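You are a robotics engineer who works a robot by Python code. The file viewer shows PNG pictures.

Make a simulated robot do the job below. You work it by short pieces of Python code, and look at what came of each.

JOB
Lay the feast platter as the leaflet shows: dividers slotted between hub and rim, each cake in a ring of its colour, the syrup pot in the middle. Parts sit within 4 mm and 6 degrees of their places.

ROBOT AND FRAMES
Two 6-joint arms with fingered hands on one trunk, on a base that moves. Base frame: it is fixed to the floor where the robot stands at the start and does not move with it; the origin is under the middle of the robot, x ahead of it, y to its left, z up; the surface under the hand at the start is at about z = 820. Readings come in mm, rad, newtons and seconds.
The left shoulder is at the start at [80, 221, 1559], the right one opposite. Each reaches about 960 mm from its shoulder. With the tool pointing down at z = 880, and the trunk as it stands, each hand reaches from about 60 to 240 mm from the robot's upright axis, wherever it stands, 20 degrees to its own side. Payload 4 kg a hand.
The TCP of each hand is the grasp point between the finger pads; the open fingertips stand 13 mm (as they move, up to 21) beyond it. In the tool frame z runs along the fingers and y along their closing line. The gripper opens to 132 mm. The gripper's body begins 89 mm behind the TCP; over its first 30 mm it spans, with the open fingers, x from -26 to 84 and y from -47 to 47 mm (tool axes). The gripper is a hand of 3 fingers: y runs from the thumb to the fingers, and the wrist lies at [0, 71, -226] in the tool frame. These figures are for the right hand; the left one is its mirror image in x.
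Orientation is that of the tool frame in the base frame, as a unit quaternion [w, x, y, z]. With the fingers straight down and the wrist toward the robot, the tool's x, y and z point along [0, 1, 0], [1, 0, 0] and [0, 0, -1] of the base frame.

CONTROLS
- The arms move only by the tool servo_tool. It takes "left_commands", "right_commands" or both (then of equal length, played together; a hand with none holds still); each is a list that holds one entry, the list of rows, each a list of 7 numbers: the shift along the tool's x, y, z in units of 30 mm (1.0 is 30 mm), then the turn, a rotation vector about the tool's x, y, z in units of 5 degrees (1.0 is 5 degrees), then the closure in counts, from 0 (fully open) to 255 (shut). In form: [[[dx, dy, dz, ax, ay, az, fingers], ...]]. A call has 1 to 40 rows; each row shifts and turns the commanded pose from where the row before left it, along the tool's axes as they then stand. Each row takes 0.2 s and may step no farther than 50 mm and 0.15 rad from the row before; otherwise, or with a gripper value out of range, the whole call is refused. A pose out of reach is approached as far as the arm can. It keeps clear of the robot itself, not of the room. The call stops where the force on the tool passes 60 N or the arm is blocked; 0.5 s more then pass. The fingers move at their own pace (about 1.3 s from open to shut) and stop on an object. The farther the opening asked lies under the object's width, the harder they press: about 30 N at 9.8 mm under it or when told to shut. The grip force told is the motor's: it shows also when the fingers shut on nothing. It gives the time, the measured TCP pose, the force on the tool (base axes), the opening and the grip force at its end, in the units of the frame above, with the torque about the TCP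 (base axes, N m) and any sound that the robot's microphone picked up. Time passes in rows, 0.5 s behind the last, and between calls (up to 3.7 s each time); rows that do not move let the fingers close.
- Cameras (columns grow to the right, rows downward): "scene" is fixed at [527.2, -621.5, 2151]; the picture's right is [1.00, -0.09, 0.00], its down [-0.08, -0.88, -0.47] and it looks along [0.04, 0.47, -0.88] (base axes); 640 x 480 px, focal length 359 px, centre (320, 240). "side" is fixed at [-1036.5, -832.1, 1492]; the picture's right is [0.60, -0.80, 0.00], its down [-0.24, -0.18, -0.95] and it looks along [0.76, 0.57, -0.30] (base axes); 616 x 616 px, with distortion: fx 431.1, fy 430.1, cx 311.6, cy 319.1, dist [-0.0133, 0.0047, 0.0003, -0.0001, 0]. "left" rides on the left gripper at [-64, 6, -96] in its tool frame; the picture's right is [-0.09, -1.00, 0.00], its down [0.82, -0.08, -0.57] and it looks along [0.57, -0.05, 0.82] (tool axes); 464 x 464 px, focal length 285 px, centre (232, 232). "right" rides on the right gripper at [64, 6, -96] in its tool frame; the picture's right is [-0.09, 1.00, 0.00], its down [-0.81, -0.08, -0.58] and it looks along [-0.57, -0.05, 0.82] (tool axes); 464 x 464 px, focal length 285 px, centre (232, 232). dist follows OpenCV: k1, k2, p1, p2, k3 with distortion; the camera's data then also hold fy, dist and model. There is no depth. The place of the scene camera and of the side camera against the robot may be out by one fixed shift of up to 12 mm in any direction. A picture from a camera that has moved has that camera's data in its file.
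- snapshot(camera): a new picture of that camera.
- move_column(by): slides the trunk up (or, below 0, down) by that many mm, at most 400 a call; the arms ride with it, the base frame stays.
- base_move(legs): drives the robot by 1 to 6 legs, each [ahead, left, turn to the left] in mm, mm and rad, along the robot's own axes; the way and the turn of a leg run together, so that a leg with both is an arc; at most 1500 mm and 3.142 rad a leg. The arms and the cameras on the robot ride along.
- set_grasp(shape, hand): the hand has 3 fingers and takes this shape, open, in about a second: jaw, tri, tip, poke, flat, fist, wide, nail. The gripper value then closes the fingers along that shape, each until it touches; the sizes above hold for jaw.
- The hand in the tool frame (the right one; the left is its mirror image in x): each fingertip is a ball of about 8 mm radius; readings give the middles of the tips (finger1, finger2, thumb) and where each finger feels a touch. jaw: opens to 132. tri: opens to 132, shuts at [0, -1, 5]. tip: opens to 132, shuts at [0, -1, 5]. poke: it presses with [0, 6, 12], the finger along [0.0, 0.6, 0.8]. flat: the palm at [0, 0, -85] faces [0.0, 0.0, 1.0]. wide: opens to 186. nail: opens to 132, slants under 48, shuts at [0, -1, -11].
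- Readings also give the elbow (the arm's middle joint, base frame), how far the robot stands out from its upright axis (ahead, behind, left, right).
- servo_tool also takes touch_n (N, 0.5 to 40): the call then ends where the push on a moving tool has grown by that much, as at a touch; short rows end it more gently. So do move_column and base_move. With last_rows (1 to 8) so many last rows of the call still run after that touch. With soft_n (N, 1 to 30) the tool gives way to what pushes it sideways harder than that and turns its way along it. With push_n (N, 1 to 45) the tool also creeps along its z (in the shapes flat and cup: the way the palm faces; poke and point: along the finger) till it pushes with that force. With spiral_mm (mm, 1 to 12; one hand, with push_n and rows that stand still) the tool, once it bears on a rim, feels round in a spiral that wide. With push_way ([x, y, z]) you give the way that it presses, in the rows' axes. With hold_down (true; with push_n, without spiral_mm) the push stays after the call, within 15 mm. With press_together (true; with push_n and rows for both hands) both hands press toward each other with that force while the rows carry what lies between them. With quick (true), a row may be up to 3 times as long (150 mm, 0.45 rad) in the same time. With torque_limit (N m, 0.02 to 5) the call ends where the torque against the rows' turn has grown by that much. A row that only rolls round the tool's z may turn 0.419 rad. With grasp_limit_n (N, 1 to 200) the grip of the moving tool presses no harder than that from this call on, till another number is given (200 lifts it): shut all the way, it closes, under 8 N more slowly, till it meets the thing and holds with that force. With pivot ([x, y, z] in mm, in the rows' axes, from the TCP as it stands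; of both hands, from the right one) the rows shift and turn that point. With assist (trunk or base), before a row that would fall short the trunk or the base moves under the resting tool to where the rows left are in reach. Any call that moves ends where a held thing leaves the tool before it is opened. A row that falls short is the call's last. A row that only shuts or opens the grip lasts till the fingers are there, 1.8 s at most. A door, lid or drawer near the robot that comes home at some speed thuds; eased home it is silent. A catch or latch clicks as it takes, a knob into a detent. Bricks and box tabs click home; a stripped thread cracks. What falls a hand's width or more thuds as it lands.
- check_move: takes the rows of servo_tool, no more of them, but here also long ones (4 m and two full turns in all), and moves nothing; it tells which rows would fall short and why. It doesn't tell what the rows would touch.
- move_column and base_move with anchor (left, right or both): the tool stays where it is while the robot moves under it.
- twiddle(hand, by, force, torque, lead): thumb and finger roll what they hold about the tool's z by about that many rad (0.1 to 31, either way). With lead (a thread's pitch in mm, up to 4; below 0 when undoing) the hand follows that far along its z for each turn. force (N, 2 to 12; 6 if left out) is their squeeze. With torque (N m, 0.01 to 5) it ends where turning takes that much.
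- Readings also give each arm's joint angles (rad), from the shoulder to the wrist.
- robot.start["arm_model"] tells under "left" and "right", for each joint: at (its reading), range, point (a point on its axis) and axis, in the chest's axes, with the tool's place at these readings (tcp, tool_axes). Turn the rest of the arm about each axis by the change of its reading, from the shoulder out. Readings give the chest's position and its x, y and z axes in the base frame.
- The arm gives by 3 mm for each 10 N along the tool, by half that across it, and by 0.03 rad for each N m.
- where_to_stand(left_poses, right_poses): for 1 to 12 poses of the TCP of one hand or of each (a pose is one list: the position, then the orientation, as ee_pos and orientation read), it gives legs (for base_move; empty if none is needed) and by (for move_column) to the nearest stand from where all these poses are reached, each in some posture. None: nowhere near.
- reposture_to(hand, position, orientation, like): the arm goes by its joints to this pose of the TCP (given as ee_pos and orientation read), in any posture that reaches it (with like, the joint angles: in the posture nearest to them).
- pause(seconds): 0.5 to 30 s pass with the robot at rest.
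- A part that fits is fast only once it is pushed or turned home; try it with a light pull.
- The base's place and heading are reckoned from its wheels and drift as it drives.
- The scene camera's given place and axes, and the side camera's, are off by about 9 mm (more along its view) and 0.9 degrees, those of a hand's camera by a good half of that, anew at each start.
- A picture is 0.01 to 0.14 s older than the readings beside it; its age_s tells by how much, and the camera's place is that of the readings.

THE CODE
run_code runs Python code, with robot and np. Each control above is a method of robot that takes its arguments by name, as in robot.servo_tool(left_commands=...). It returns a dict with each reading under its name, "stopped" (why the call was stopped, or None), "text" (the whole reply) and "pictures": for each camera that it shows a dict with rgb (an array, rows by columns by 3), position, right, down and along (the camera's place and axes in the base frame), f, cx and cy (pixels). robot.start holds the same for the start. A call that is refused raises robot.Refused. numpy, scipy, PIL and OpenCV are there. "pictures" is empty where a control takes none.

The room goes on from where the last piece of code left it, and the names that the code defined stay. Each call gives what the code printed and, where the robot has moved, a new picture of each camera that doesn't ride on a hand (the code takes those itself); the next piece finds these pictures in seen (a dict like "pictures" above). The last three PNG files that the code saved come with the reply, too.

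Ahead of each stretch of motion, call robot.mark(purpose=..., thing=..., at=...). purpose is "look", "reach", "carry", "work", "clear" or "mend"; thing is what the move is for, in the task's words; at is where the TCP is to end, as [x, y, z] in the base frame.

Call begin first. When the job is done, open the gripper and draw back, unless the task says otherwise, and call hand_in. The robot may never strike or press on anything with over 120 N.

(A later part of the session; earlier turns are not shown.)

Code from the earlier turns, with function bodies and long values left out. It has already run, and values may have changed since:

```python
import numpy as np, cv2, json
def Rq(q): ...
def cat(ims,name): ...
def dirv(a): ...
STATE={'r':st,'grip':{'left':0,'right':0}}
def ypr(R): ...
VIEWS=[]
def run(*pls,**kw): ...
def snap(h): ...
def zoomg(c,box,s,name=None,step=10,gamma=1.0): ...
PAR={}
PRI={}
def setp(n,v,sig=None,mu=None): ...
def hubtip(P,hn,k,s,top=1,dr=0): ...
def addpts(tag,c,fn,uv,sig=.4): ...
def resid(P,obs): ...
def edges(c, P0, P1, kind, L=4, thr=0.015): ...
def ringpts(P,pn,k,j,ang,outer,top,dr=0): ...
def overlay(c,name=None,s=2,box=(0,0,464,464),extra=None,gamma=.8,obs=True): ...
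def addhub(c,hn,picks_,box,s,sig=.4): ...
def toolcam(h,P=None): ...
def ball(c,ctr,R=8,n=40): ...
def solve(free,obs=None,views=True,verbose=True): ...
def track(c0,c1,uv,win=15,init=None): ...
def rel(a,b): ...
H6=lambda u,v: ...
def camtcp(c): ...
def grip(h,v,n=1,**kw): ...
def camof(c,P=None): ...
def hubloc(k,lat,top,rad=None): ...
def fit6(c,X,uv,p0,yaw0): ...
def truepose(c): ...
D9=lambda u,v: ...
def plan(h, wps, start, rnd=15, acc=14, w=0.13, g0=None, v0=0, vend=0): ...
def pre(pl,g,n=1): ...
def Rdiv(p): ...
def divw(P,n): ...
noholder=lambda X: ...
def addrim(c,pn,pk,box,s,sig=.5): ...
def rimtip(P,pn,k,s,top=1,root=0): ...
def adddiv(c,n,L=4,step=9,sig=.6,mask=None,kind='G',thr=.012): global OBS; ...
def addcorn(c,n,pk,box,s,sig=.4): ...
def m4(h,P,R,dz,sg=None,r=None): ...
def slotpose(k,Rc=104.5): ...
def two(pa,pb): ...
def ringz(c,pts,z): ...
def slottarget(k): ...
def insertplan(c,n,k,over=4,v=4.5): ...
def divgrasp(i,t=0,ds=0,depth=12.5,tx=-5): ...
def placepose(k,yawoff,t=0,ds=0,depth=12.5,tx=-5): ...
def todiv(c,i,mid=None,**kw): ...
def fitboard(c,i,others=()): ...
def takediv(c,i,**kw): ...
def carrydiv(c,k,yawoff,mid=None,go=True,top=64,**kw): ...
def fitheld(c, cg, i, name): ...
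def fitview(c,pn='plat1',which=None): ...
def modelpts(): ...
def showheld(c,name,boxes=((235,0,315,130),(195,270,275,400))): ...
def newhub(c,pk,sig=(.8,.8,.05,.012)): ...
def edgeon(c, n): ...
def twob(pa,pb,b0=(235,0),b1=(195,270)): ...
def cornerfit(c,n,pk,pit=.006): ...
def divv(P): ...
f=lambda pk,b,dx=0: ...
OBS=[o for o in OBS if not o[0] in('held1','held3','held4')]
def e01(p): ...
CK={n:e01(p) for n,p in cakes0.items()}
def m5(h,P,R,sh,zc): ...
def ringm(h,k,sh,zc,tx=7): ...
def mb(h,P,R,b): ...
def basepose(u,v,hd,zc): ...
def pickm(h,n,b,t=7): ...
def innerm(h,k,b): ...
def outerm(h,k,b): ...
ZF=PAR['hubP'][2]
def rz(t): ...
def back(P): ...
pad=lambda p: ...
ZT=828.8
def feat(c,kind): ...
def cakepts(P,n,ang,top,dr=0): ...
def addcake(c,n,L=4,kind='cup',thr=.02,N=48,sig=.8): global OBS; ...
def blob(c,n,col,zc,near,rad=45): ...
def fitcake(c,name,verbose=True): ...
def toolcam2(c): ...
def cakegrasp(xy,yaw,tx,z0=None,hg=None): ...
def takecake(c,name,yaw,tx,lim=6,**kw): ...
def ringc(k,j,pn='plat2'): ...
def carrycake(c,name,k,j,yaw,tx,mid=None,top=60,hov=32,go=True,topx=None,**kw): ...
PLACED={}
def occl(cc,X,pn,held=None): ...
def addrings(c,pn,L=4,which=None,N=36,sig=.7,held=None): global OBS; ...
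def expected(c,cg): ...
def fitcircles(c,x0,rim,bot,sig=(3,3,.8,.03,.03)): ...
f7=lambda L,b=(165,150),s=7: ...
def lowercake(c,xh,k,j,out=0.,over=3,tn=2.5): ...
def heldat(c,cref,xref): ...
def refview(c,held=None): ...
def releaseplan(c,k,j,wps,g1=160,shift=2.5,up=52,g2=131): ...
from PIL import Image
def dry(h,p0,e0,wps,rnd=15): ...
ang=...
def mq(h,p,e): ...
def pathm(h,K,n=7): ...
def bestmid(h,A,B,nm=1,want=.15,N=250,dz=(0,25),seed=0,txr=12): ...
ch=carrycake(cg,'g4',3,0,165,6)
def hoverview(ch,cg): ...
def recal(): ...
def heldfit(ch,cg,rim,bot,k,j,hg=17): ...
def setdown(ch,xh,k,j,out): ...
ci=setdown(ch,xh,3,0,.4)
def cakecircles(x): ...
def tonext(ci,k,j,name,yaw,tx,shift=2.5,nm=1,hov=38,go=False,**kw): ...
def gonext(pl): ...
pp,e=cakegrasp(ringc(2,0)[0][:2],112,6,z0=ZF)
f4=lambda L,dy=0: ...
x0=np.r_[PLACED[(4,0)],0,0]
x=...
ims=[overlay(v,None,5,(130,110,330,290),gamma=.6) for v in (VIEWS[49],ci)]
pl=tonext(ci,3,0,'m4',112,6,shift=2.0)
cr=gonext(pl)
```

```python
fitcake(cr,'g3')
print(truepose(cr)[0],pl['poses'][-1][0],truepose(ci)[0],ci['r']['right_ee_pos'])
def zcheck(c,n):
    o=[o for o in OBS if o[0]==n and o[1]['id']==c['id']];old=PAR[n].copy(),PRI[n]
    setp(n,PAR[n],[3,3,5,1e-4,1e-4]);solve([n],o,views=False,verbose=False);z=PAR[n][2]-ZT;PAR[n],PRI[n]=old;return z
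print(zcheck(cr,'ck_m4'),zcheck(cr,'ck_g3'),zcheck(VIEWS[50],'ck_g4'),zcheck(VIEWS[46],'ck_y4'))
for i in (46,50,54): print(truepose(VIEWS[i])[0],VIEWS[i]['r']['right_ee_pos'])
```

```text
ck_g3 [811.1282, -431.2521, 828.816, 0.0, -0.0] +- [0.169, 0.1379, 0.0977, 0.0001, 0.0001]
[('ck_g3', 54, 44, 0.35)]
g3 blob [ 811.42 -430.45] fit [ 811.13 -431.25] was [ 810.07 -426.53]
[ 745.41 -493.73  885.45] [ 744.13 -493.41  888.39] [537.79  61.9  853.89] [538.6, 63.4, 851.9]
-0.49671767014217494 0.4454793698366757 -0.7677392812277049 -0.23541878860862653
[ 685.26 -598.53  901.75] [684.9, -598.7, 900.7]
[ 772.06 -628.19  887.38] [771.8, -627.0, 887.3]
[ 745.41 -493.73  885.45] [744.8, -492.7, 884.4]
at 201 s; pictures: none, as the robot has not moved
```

```python
def carryplan(cg,name,k,j,yaw,tx,nm=1,topx=None,top=60,**kw):
    h=cg['cam'];p0,R0=truepose(cg);e0=ypr(R0);e0[0]+=360*np.round((STATE['yaw_'+h]-e0[0])/360)
    pp,e=cakegrasp(ringc(k,j)[0][:2],yaw,tx,z0=ZF);d=(pp-p0)*[1,1,0];d/=np.linalg.norm(d)
    K=bestmid(h,np.r_[p0+15*d+[0,0,top-8],e0],np.r_[pp+[0,0,top-2],yaw,0,tx if topx is None else topx],nm=nm,**kw);mid=[(q[:3],tuple(q[3:]),None,42) for q in K]
    a=dict(name=name,k=k,j=j,yaw=yaw,tx=tx,mid=mid,topx=topx,top=top);carrycake(cg,go=False,**a);return a
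cg=takecake(cr,'m4',112,6)
if cg is not None:
    zoomg(cg,(165,140,315,290),7,'a.png',gamma=.7)
    ca=carryplan(cg,'m4',2,0,112,6,want=.08)
```

```text
rows 8 margins [0.9, 0.91, 0.92, 0.91, 0.89, 0.87, 0.84, 0.82] max joint step 0.02
t 203.5 stopped: None | pos [ 744.  -496.8  849.2] ypr [112.06  -0.01   5.96] F [-0.3, -0.7, 0.2] open 63.3 grip 0.0 chest z 1584.6 {}
t 204.8 stopped: None | pos [ 743.6 -496.5  848.8] ypr [112.06  -0.01   5.96] F [0.9, -0.4, 0.2] open 42.7 grip 5.7 chest z 1584.5 {'right_touch': [[10.0, 21.5, 5.2], [-8.2, 22.8, 5.0], [-0.8, -24.0, 6.7]]}
[[12.0, 28.7, 4.9], [-12.0, 28.0, 5.1], [-0.2, -29.8, 3.8]]
tcp [ 745.51 -496.63  850.25] aim [ 744.45 -497.93  850.39]
touch r,h 22.7 14.0
touch r,h 24.3 14.1
touch r,h 24.5 17.3
min margin 0.09 offsets [[0.0, 0.0, 0.0, 0.0, 0.0]]
rows 21 margins [0.86, 0.92, 0.89, 0.91, 1.0, 0.97, 0.89, 0.79, 0.69, 0.59, 0.48, 0.39, 0.3, 0.23, 0.17, 0.13, 0.1, 0.09, 0.1, 0.14, 0.17] max joint step 0.14
at 205 s; pictures: scene, side, a.png
```

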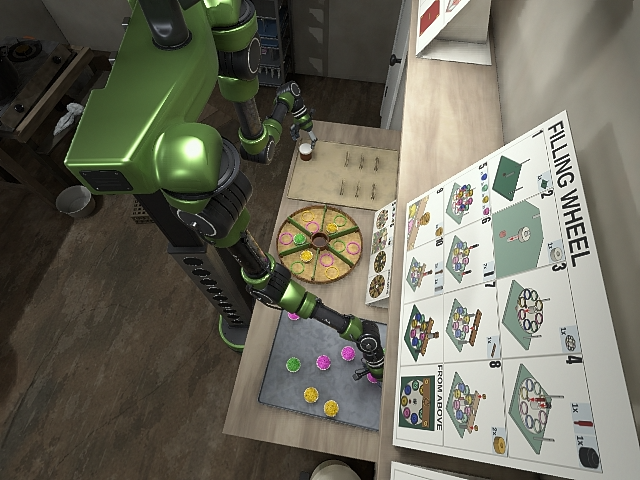

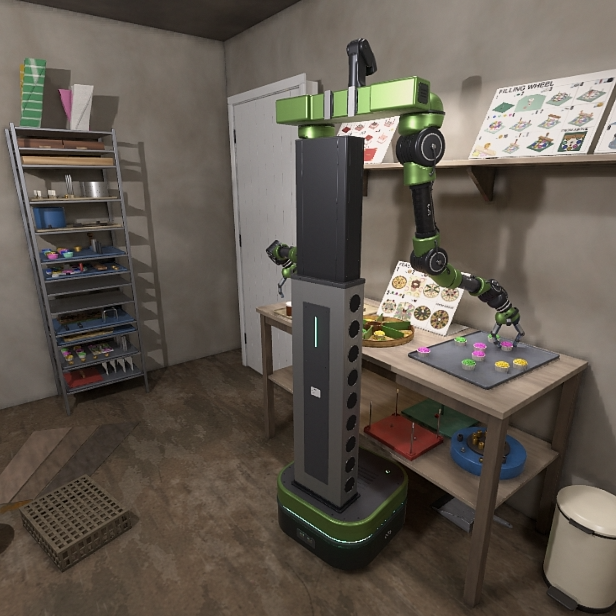

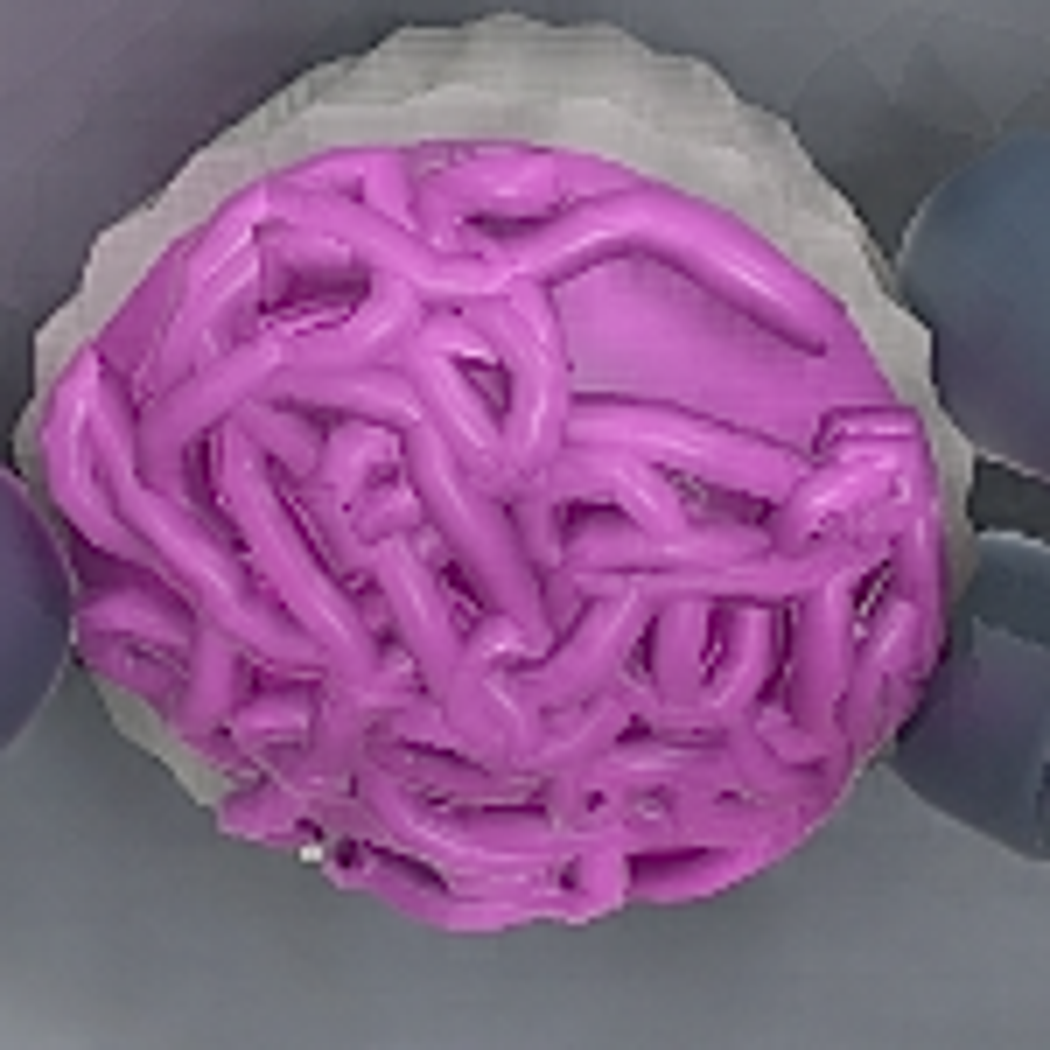

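```python
ch=carrycake(cg,**ca)
if 'rgb' in ch: xe=hoverview(ch,cg)
```

```text
rows 21 margins [0.86, 0.92, 0.89, 0.91, 1.0, 0.97, 0.89, 0.79, 0.69, 0.59, 0.48, 0.39, 0.3, 0.23, 0.17, 0.13, 0.1, 0.09, 0.1, 0.14, 0.17] max joint step 0.14
t 210.2 stopped: None | pos [595.3 119.3 884.9] ypr [112.06  -0.01   5.96] F [-0.1, -0.5, -0.7] open 41.5 grip 6.0 chest z 1583.4 {'right_touch': [[9.7, 22.0, 4.9], [-8.8, 21.7, 5.1], [-0.6, -22.5, 5.5]]}
[('rings', 56, 133, 0.55)]
view corr [1.49 0.09 1.01]
[594.8  120.19 864.48   0.     0.  ]
at 210 s; pictures: scene, side, a.png, b.png
```

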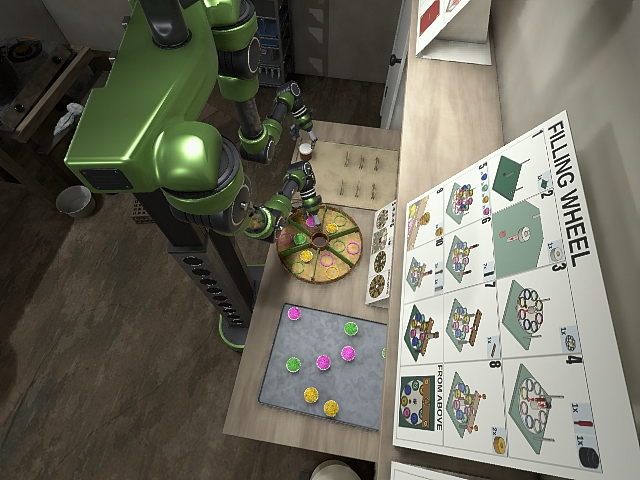

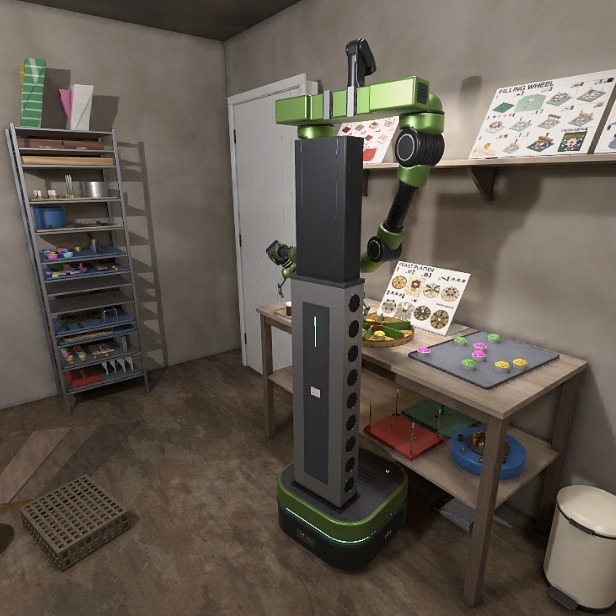

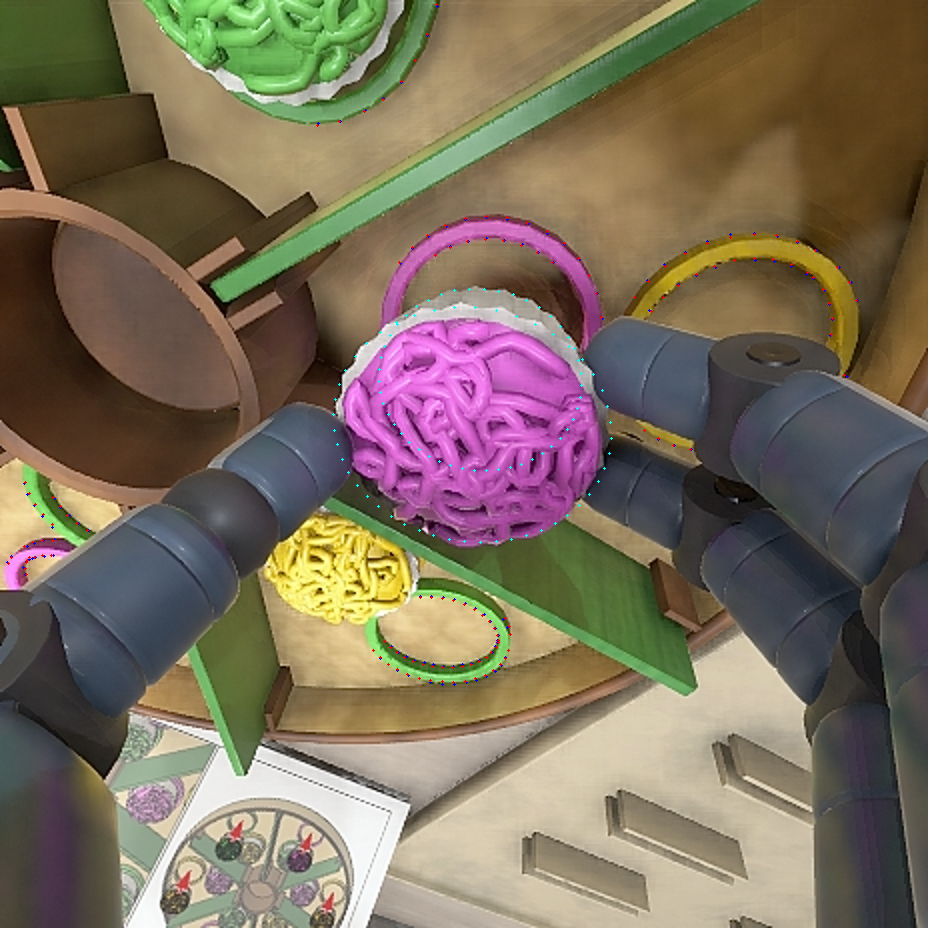

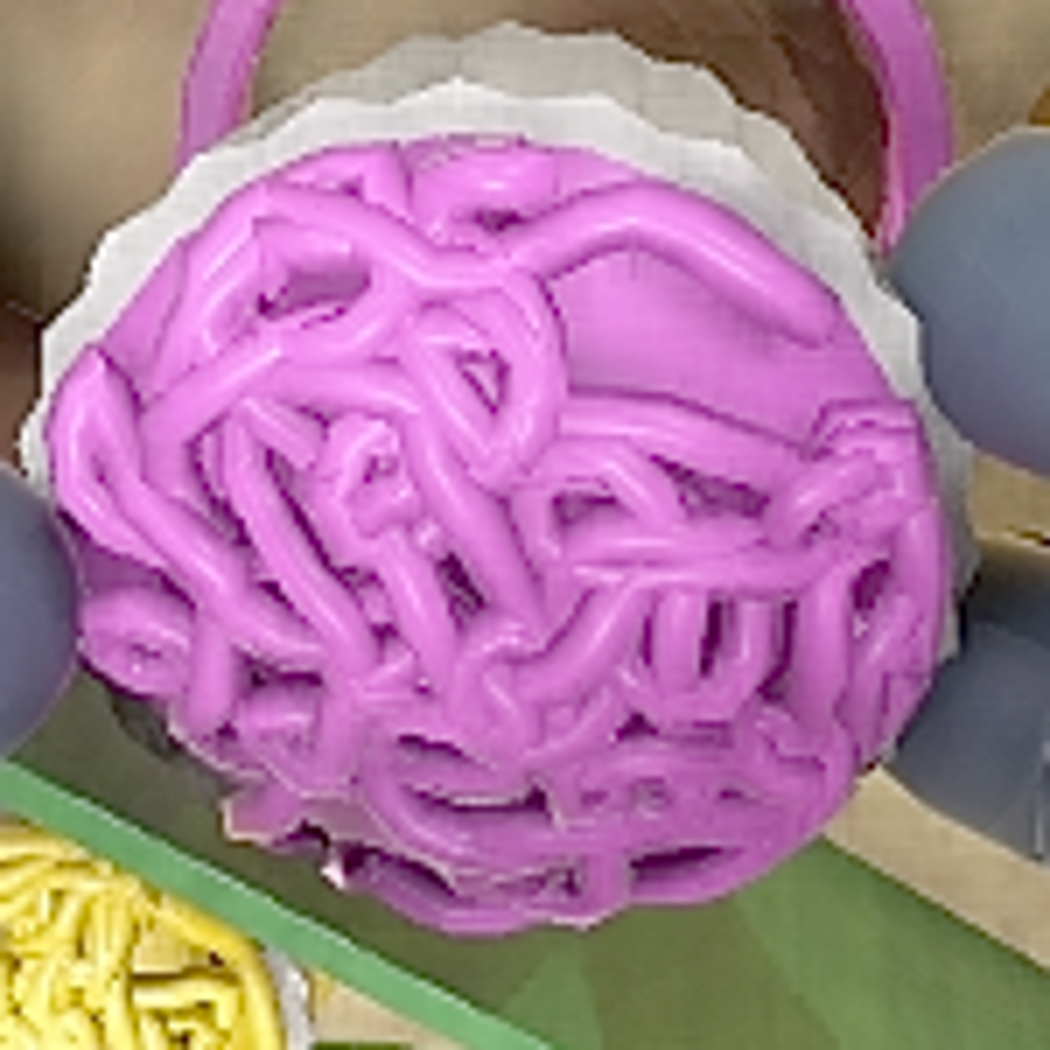

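```python
recal();refview(ch,held=xe)
xh=heldfit(ch,cg,[(195,160),(260,138),(320,98),(395,100),(460,80),(520,100),(600,98),(660,132),(735,150),(770,200),(850,255),(918,325),(965,445),(975,555),(955,640),(875,765),(200,795),(115,725),(20,445),(42,335),(103,238)],[(340,76),(405,42),(465,38),(510,22),(555,36),(610,35),(700,70),(785,130)],2,0)
```

```text
right [-0.0085, -0.0008, -0.0019, -0.2562, -0.2111, 14.5884] +- [0.0008, 0.0009, 0.0007, 0.3874, 0.3794, 0.3787]
[('fing', 41, 8, 0.67), ('rings', 48, 204, 0.46), ('rings', 49, 95, 0.69), ('rings', 52, 161, 0.55), ('rings', 53, 73, 0.48), ('rings', 56, 133, 0.51)]
[('rings', 56, 136, 0.53)]
view corr [1.3  0.03 0.96]
circle res mm [ 0.1 -0.4  0.4 -0.3  0.5 -0.3  0.4 -0.2  0.5 -0.7 -0.3  0.2 -0.   0.  -0.1 -0.3 -0.2  0.2 -0.1  0.1  0.1 -0.3  0.  -0.5  0.2 -0.4  0.2  0.1  0.2]
exp [594.78 119.99 864.51] fit [594.95 120.27 863.24] off ring [-0.7  -0.18 32.5 ] in tool [-0.25  0.97  5.66] tilt [1.44 0.52]
at 210 s; pictures: none, as the robot has not moved
```

```python
ci=setdown(ch,xh,2,0,.2)
```

```text
shift [  0.65   0.37 -32.5 ]
rows 10 margins [0.18, 0.2, 0.21, 0.23, 0.24, 0.26, 0.27, 0.28, 0.29, 0.3] max joint step 0.03
t 213.0 stopped: stopped in row 10 (right hand): the force on the tool changed by as much as was asked; the commanded pose now lies on the row's line, as far along as the tool got | pos [594.9 120.7 851.9] ypr [112.05   0.13   6.05] F [-0.4, -1.0, -0.7] open 41.6 grip 5.9 chest z 1583.4 {'right_touch': [[9.7, 21.6, 5.2], [-9.0, 22.0, 5.4], [-0.6, -22.8, 4.7]]}
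left to go [-0.4  -2.04 -0.73] [[12.5, 28.2, 4.9], [-12.0, 28.0, 5.1], [-0.2, -29.8, 3.8]]
[('rings', 57, 50, 1.06)]
view corr [ 1.83 -0.11 -0.02]
cake [594.54 120.26 829.77   0.03   0.01] err [-1.11 -0.19 -0.97]
at 213 s; pictures: scene, side, a.png
```

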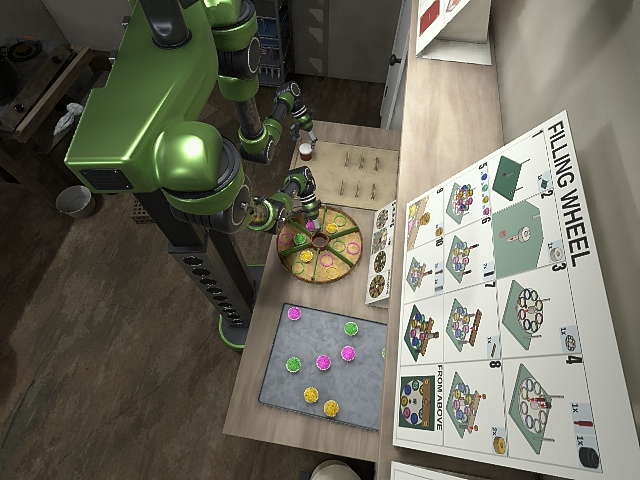

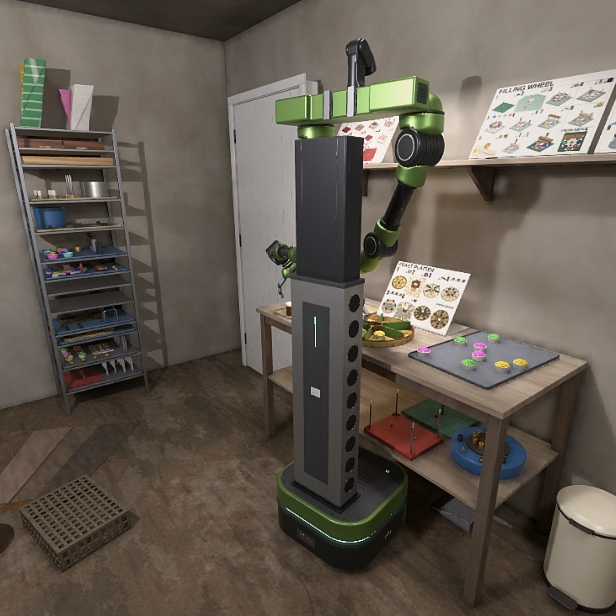

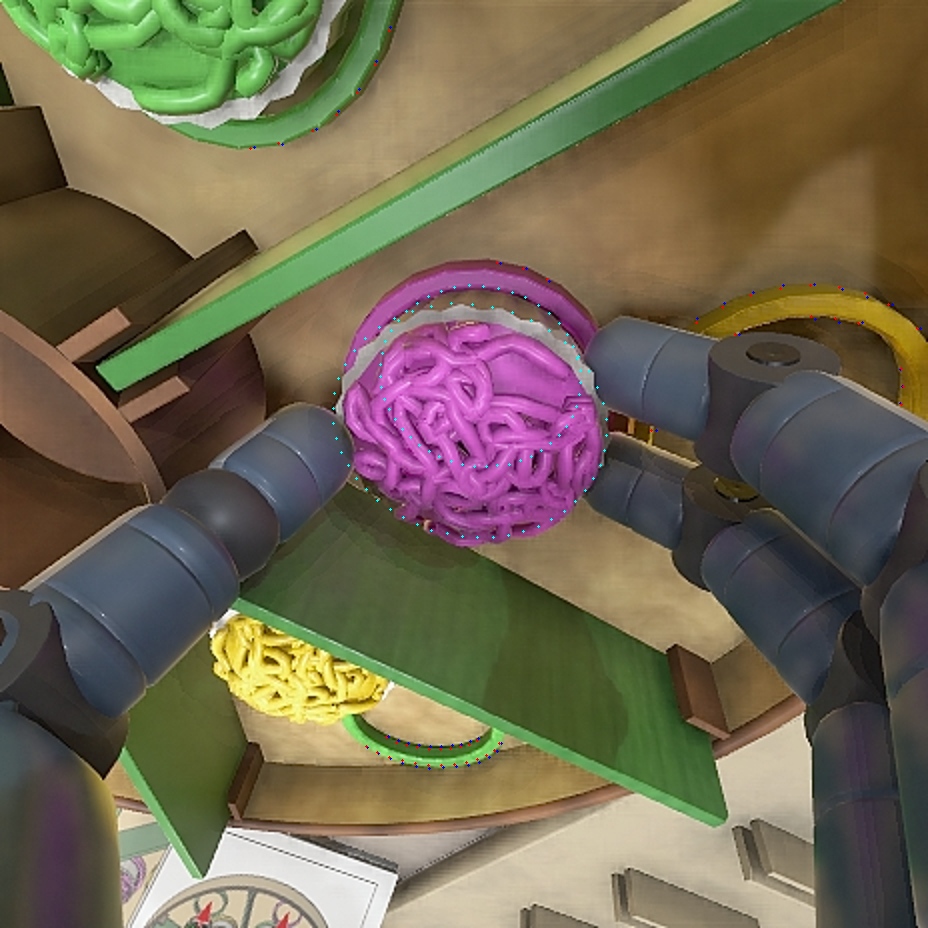

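```python
PLACED[(2,0)]=ringc(2,0)[0]
for n in ('g2','g1','g3'):
    print(n,{y:round(min(mq('right',cakegrasp(CK[n],y,6)[0]+[0,0,z],(y,0,6))[0] for z in (0,38,53)),2) for y in range(-180,121,15)})
for y in (-15,-20,-23,-26,-30):
    pp,e=cakegrasp(ringc(0,0)[0][:2],y,6,z0=ZF)
    print(y,[round(mq('right',pp+[0,0,z],e)[0],2) for z in (0,20,32,45,58)],[round(mq('right',pp+[0,0,z],(y,0,-2))[0],2) for z in (32,45,58)])
```

```text
g2 {-180: np.float64(0.42), -165: np.float64(0.42), -150: np.float64(0.25), -135: np.float64(0.11), -120: np.float64(-0.01), -105: np.float64(-0.1), -90: np.float64(-0.17), -75: np.float64(-0.21), -60: np.float64(-0.22), -45: np.float64(-0.2), -30: np.float64(-0.14), -15: np.float64(-0.06), 0: np.float64(0.04), 15: np.float64(0.18), 30: np.float64(0.33), 45: np.float64(0.51), 60: np.float64(0.69), 75: np.float64(0.63), 90: np.float64(0.58), 105: np.float64(0.48), 120: np.float64(0.09)}
g1 {-180: np.float64(0.54), -165: np.float64(0.87), -150: np.float64(0.89), -135: np.float64(0.68), -120: np.float64(0.49), -105: np.float64(0.32), -90: np.float64(0.17), -75: np.float64(0.04), -60: np.float64(-0.06), -45: np.float64(-0.13), -30: np.float64(-0.17), -15: np.float64(-0.18), 0: np.float64(-0.16), 15: np.float64(-0.11), 30: np.float64(-0.02), 45: np.float64(0.09), 60: np.float64(0.22), 75: np.float64(0.38), 90: np.float64(0.56), 105: np.float64(0.76), 120: np.float64(0.89)}
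g3 {-180: np.float64(0.69), -165: np.float64(0.68), -150: np.float64(0.58), -135: np.float64(0.43), -120: np.float64(0.2), -105: -1, -90: -1, -75: -1, -60: -1, -45: -1, -30: -1, -15: -1, 0: -1, 15: -1, 30: -1, 45: -1, 60: -1, 75: np.float64(0.31), 90: np.float64(0.5), 105: np.float64(0.63), 120: np.float64(0.72)}
-15 [np.float64(0.26), np.float64(0.18), np.float64(0.13), np.float64(0.09), np.float64(0.05)] [np.float64(0.19), np.float64(0.15), np.float64(0.11)]
-20 [np.float64(0.28), np.float64(0.2), np.float64(0.16), np.float64(0.12), np.float64(0.08)] [np.float64(0.22), np.float64(0.18), np.float64(0.15)]
-23 [np.float64(0.29), np.float64(0.22), np.float64(0.18), np.float64(0.14), np.float64(0.1)] [np.float64(0.24), np.float64(0.21), np.float64(0.17)]
-26 [np.float64(0.31), np.float64(0.24), np.float64(0.2), np.float64(0.16), np.float64(0.13)] [np.float64(0.26), np.float64(0.23), np.float64(0.19)]
-30 [np.float64(0.33), np.float64(0.27), np.float64(0.23), np.float64(0.19), np.float64(0.16)] [np.float64(0.29), np.float64(0.26), np.float64(0.22)]
at 213 s; pictures: none, as the robot has not moved
```

```python
pl=tonext(ci,2,0,'g2',25,6,shift=2.0,want=.08)
g,e=cakegrasp(CK['g2'],25,6);pp,e2=cakegrasp(ringc(0,0)[0][:2],-23,6,z0=ZF);d=(pp-g)*[1,1,0];d/=np.linalg.norm(d)
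K=bestmid('right',np.r_[g+15*d+[0,0,52],e],np.r_[pp+[0,0,58],-23,0,3],nm=1,want=.08,dz=(0,5),txr=14);print(K)
K=bestmid('right',np.r_[g+15*d+[0,0,52],e],np.r_[pp+[0,0,58],-23,0,3],nm=2,want=.08,dz=(0,5),txr=14,N=400);print(K)
```

```text
min margin 0.06 offsets [[32.9, -0.6, 29.1, -3.9, -2.4]]
rows 26 margins [0.28, 0.28, 0.26, 0.24, 0.22, 0.17, 0.11, 0.08, 0.06, 0.06, 0.07, 0.11, 0.16, 0.22, 0.2, 0.19, 0.19, 0.2, 0.21, 0.23, 0.24, 0.24, 0.24, 0.24, 0.28, 0.31] max joint step 0.17
min margin -0.02 offsets [[23.7, -3.2, -0.2, -12.7, -0.2]]
[array([ 564.33, -186.16,  906.36,    0.82,   -0.23,   -8.25])]
min margin -0.05 offsets [[26.8, -1.1, -13.2, -9.5, -0.1], [19.5, -3.8, -7.7, -7.0, -1.3]]
[array([ 525.1 , -256.81,  905.04,   -4.18,   -0.1 ,   -4.47]), array([ 604.5 , -115.98,  907.68,  -14.66,   -1.34,   -3.01])]
at 213 s; pictures: none, as the robot has not moved
```

```python
def bestmid2(h,A,B,nm=1,want=.08,dz=(0,25),txr=25,sc=(80,25,30,14,14.),x0=None,ts=None):
    from scipy.optimize import minimize
    A=np.array(A,float);B=np.array(B,float);d=(B-A)[:2];L=np.linalg.norm(d);nrm=np.array([-d[1],d[0]])/L;sc=np.array(sc,float);ts=ts or [(i+1)/(nm+1) for i in range(nm)]
    def mk(x):
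        K=[A]
        for i in range(nm):
            k=A+(B-A)*ts[i];u=x.reshape(nm,5)[i]*sc
            k[:2]+=nrm*u[0];k[2]+=u[1];k[3]+=u[2];k[5]+=u[3];k[4]+=u[4];K.append(k)
        return K+[B]
    n=12//(nm+1)+1
    def con(x):
        K=mk(x);return np.array([mq(h,*(lambda k:(k[:3],k[3:]))(a+(b-a)*t))[0]-want for a,b in zip(K[:-1],K[1:]) for t in np.linspace(0,1,n+1)[1:]][:-1])
    bnd=[(-2,2),(dz[0]/sc[1],dz[1]/sc[1]),(-3,3),(-txr/sc[3],txr/sc[3]),(-txr/sc[4],txr/sc[4])]*nm
    s=minimize(lambda x:(x*x).sum(),np.zeros(5*nm) if x0 is None else (np.array(x0)/sc).ravel(),method='SLSQP',bounds=bnd,constraints=dict(type='ineq',fun=con),options=dict(maxiter=30,eps=1e-2,ftol=1e-3))
    K=mk(s.x);print('min margin',round(pathm(h,K),2),'offsets',(s.x.reshape(nm,5)*sc).round(1).tolist());return K[1:-1]
for y0 in (25,15,10):
    g,e=cakegrasp(CK['g2'],y0,6)
    for nm in (1,2):
        K=bestmid2('right',np.r_[g+15*d+[0,0,44],e],np.r_[pp+[0,0,56],-23,0,3],nm=nm,want=.05,dz=(0,5));print(y0,np.round(K,0))
```

```text
min margin 0.05 offsets [[26.3, 0.0, -4.4, -17.9, 1.0]]
25 [[ 562. -185.  901.   -3.    1.  -13.]]
min margin 0.05 offsets [[21.7, 0.0, -5.4, -14.4, 1.0], [19.1, 0.0, -5.5, -12.5, 1.1]]
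25 [[ 530. -259.  899.    4.    1.   -9.]
 [ 605. -116.  904.  -12.    1.   -8.]]
min margin 0.05 offsets [[25.6, 0.0, 1.5, -18.9, -0.3]]
15 [[ 563. -185.  901.   -3.   -0.  -14.]]
min margin 0.05 offsets [[25.5, 0.0, -8.0, -14.4, 1.3], [19.0, 0.0, -6.2, -10.7, 1.0]]
15 [[ 526. -257.  899.   -6.    1.   -9.]
 [ 605. -116.  904.  -17.    1.   -7.]]
min margin 0.05 offsets [[28.8, 0.0, 5.5, -19.5, -0.8]]
10 [[ 560. -184.  901.   -1.   -1.  -15.]]
min margin 0.05 offsets [[25.8, 0.0, -3.4, -14.7, 0.6], [18.7, 0.0, -7.1, -10.2, 1.3]]
10 [[ 526. -257.  899.   -4.    1.  -10.]
 [ 605. -116.  904.  -19.    1.   -6.]]
at 213 s; pictures: none, as the robot has not moved
```

```python
bestmid=lambda h,A,B,**kw:bestmid2(h,A,B,**kw)
pl=tonext(ci,2,0,'g2',25,6,shift=2.0,want=.07)
if pl['m']>.04: cr=gonext(pl)
```

```text
min margin 0.07 offsets [[37.0, 0.0, 27.9, -8.1, -4.1]]
rows 26 margins [0.28, 0.28, 0.26, 0.24, 0.22, 0.17, 0.11, 0.08, 0.07, 0.08, 0.1, 0.15, 0.22, 0.29, 0.28, 0.26, 0.25, 0.25, 0.25, 0.26, 0.26, 0.25, 0.24, 0.24, 0.28, 0.31] max joint step 0.16
t 219.3 stopped: None | pos [ 468.5 -425.8  887.9] ypr [24.94  0.09  6.04] F [-0.3, 0.1, 0.1] open 63.3 grip 0.1 chest z 1584.1 {}
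ck_g2 [470.5039, -429.6806, 828.6684, 0.0, 0.0] +- [0.0928, 0.0977, 0.0958, 0.0001, 0.0001]
[('ck_g2', 58, 50, 0.64)]
g2 blob [ 470.77 -430.25] fit [ 470.5  -429.68] was [ 470.03 -426.19]
at 219 s; pictures: scene, side, a.png
```

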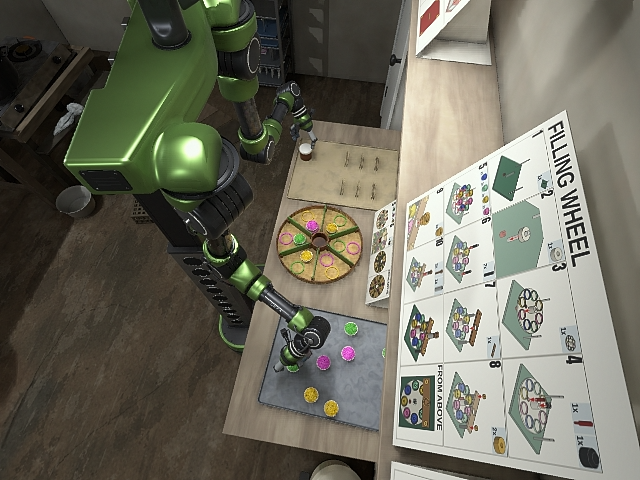

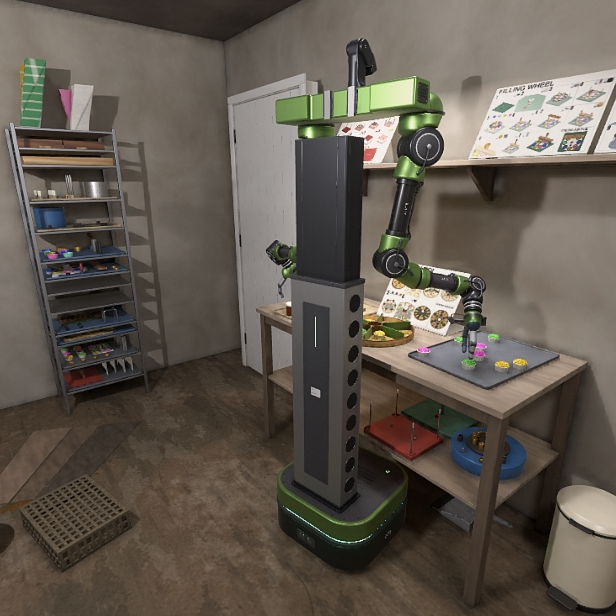

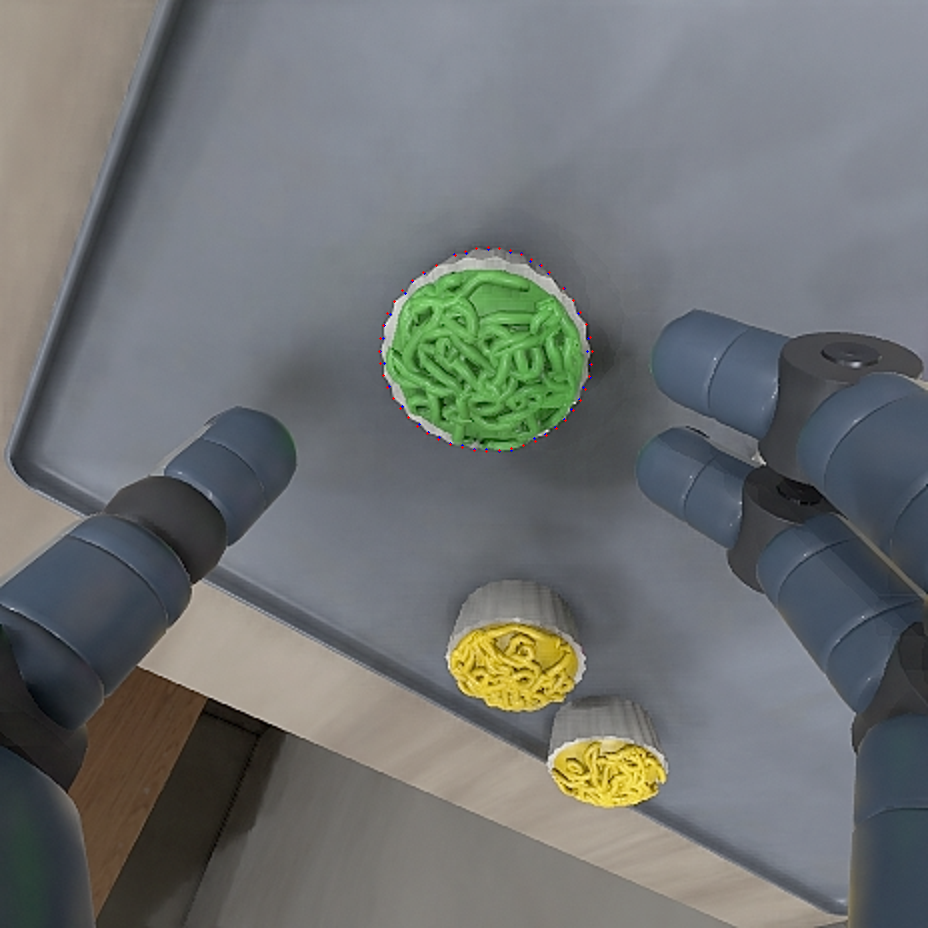

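```python
for n in ('y2','y3'): fitcake(cr,n,False)
dz=zcheck(cr,'ck_g2');print('dz',dz,truepose(cr)[0])
cg=takecake(cr,'g2',25,6,z0=ZT+np.clip(.6*dz,-1.5,1))
if cg is not None:
    zoomg(cg,(165,140,315,290),7,'a.png',gamma=.7)
    ca=carryplan(cg,'g2',0,0,-23,6,want=.05,nm=2,topx=3,dz=(0,5))
```

```text
y2 blob [ 521.75 -533.25] fit [ 521.4 -533.1] was [ 522.65 -529.22]
y3 blob [ 582.41 -580.88] fit [ 582.47 -580.73] was [ 584.29 -577.41]
dz -1.7766320670431242 [ 469.35 -427.27  886.96]
rows 8 margins [0.32, 0.33, 0.34, 0.35, 0.36, 0.37, 0.38, 0.39] max joint step 0.02
t 221.4 stopped: None | pos [ 470.  -427.8  849.4] ypr [24.94  0.09  6.04] F [-0.1, 0.9, 0.3] open 63.3 grip 0.0 chest z 1584.1 {}
t 223.0 stopped: None | pos [ 470.  -427.8  849.3] ypr [24.94  0.09  6.04] F [0.9, -0.6, -0.4] open 42.1 grip 6.1 chest z 1584.0 {'right_touch': [[9.4, 23.7, 4.6], [-9.2, 23.2, 5.2], [-1.0, -22.8, 5.2]]}
[[11.9, 28.9, 5.7], [-12.3, 27.2, 5.0], [-0.8, -30.2, 4.1]]
tcp [ 469.55 -429.17  850.46] aim [ 469.94 -429.94  849.32]
touch r,h 24.7 14.6
touch r,h 23.4 14.0
touch r,h 23.9 18.9
min margin 0.05 offsets [[23.6, 0.0, -5.9, -15.3, 1.1], [20.3, 0.0, -5.8, -12.9, 1.1]]
rows 18 margins [0.37, 0.34, 0.28, 0.19, 0.12, 0.08, 0.08, 0.07, 0.05, 0.05, 0.07, 0.07, 0.07, 0.08, 0.11, 0.13, 0.16, 0.19] max joint step 0.27
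at 223 s; pictures: scene, side, a.png
```

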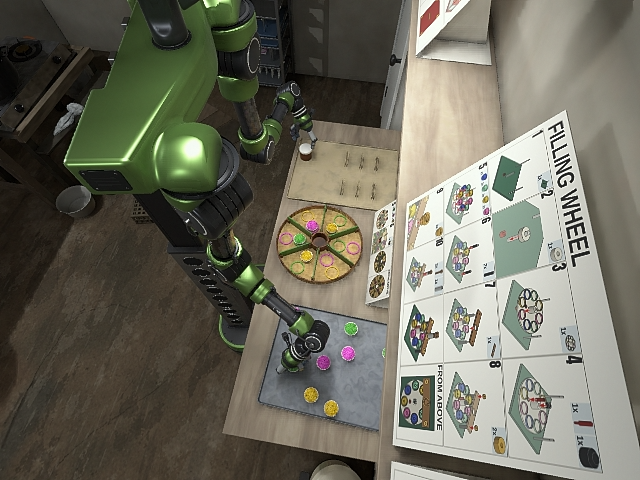

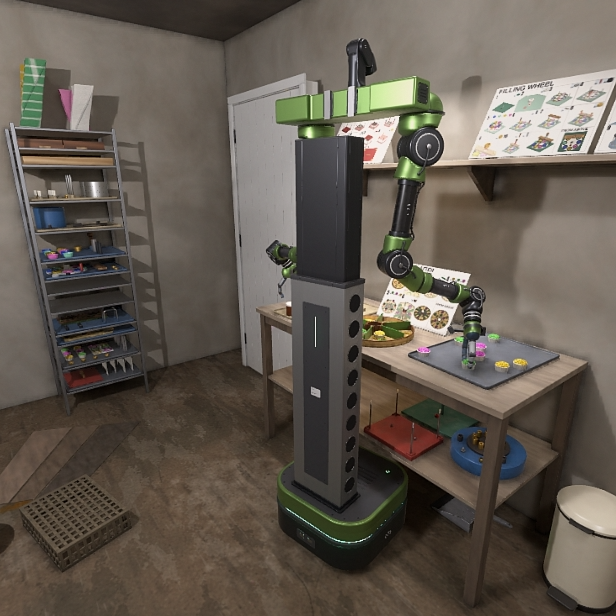

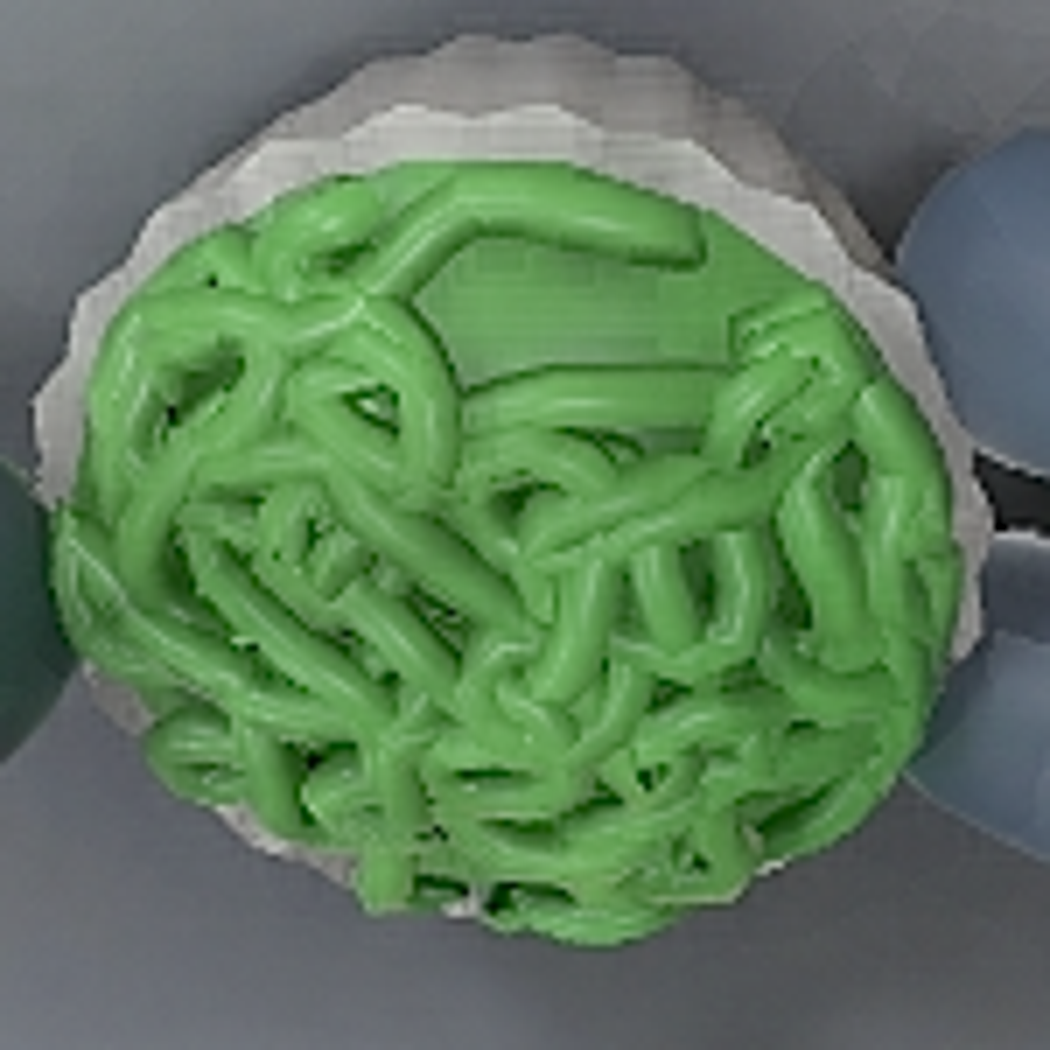

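```python
ch=carrycake(cg,**ca)
if 'rgb' in ch: xe=hoverview(ch,cg)
```

```text
rows 18 margins [0.37, 0.34, 0.28, 0.19, 0.12, 0.08, 0.08, 0.07, 0.05, 0.05, 0.07, 0.07, 0.07, 0.08, 0.11, 0.13, 0.16, 0.19] max joint step 0.27
t 227.2 stopped: None | pos [695.5  19.7 882.9] ypr [-22.87  -0.14   6.01] F [-0.7, -0.8, -1.0] open 41.9 grip 5.9 chest z 1584.6 {'right_touch': [[10.2, 23.3, 4.5], [-8.8, 23.3, 4.4], [-0.7, -23.3, 4.6]]}
[('rings', 60, 188, 0.58)]
view corr [-1.05 -0.84 -0.85]
[693.98  20.54 861.55  -0.     0.  ]
at 227 s; pictures: scene, side, a.png, b.png
```

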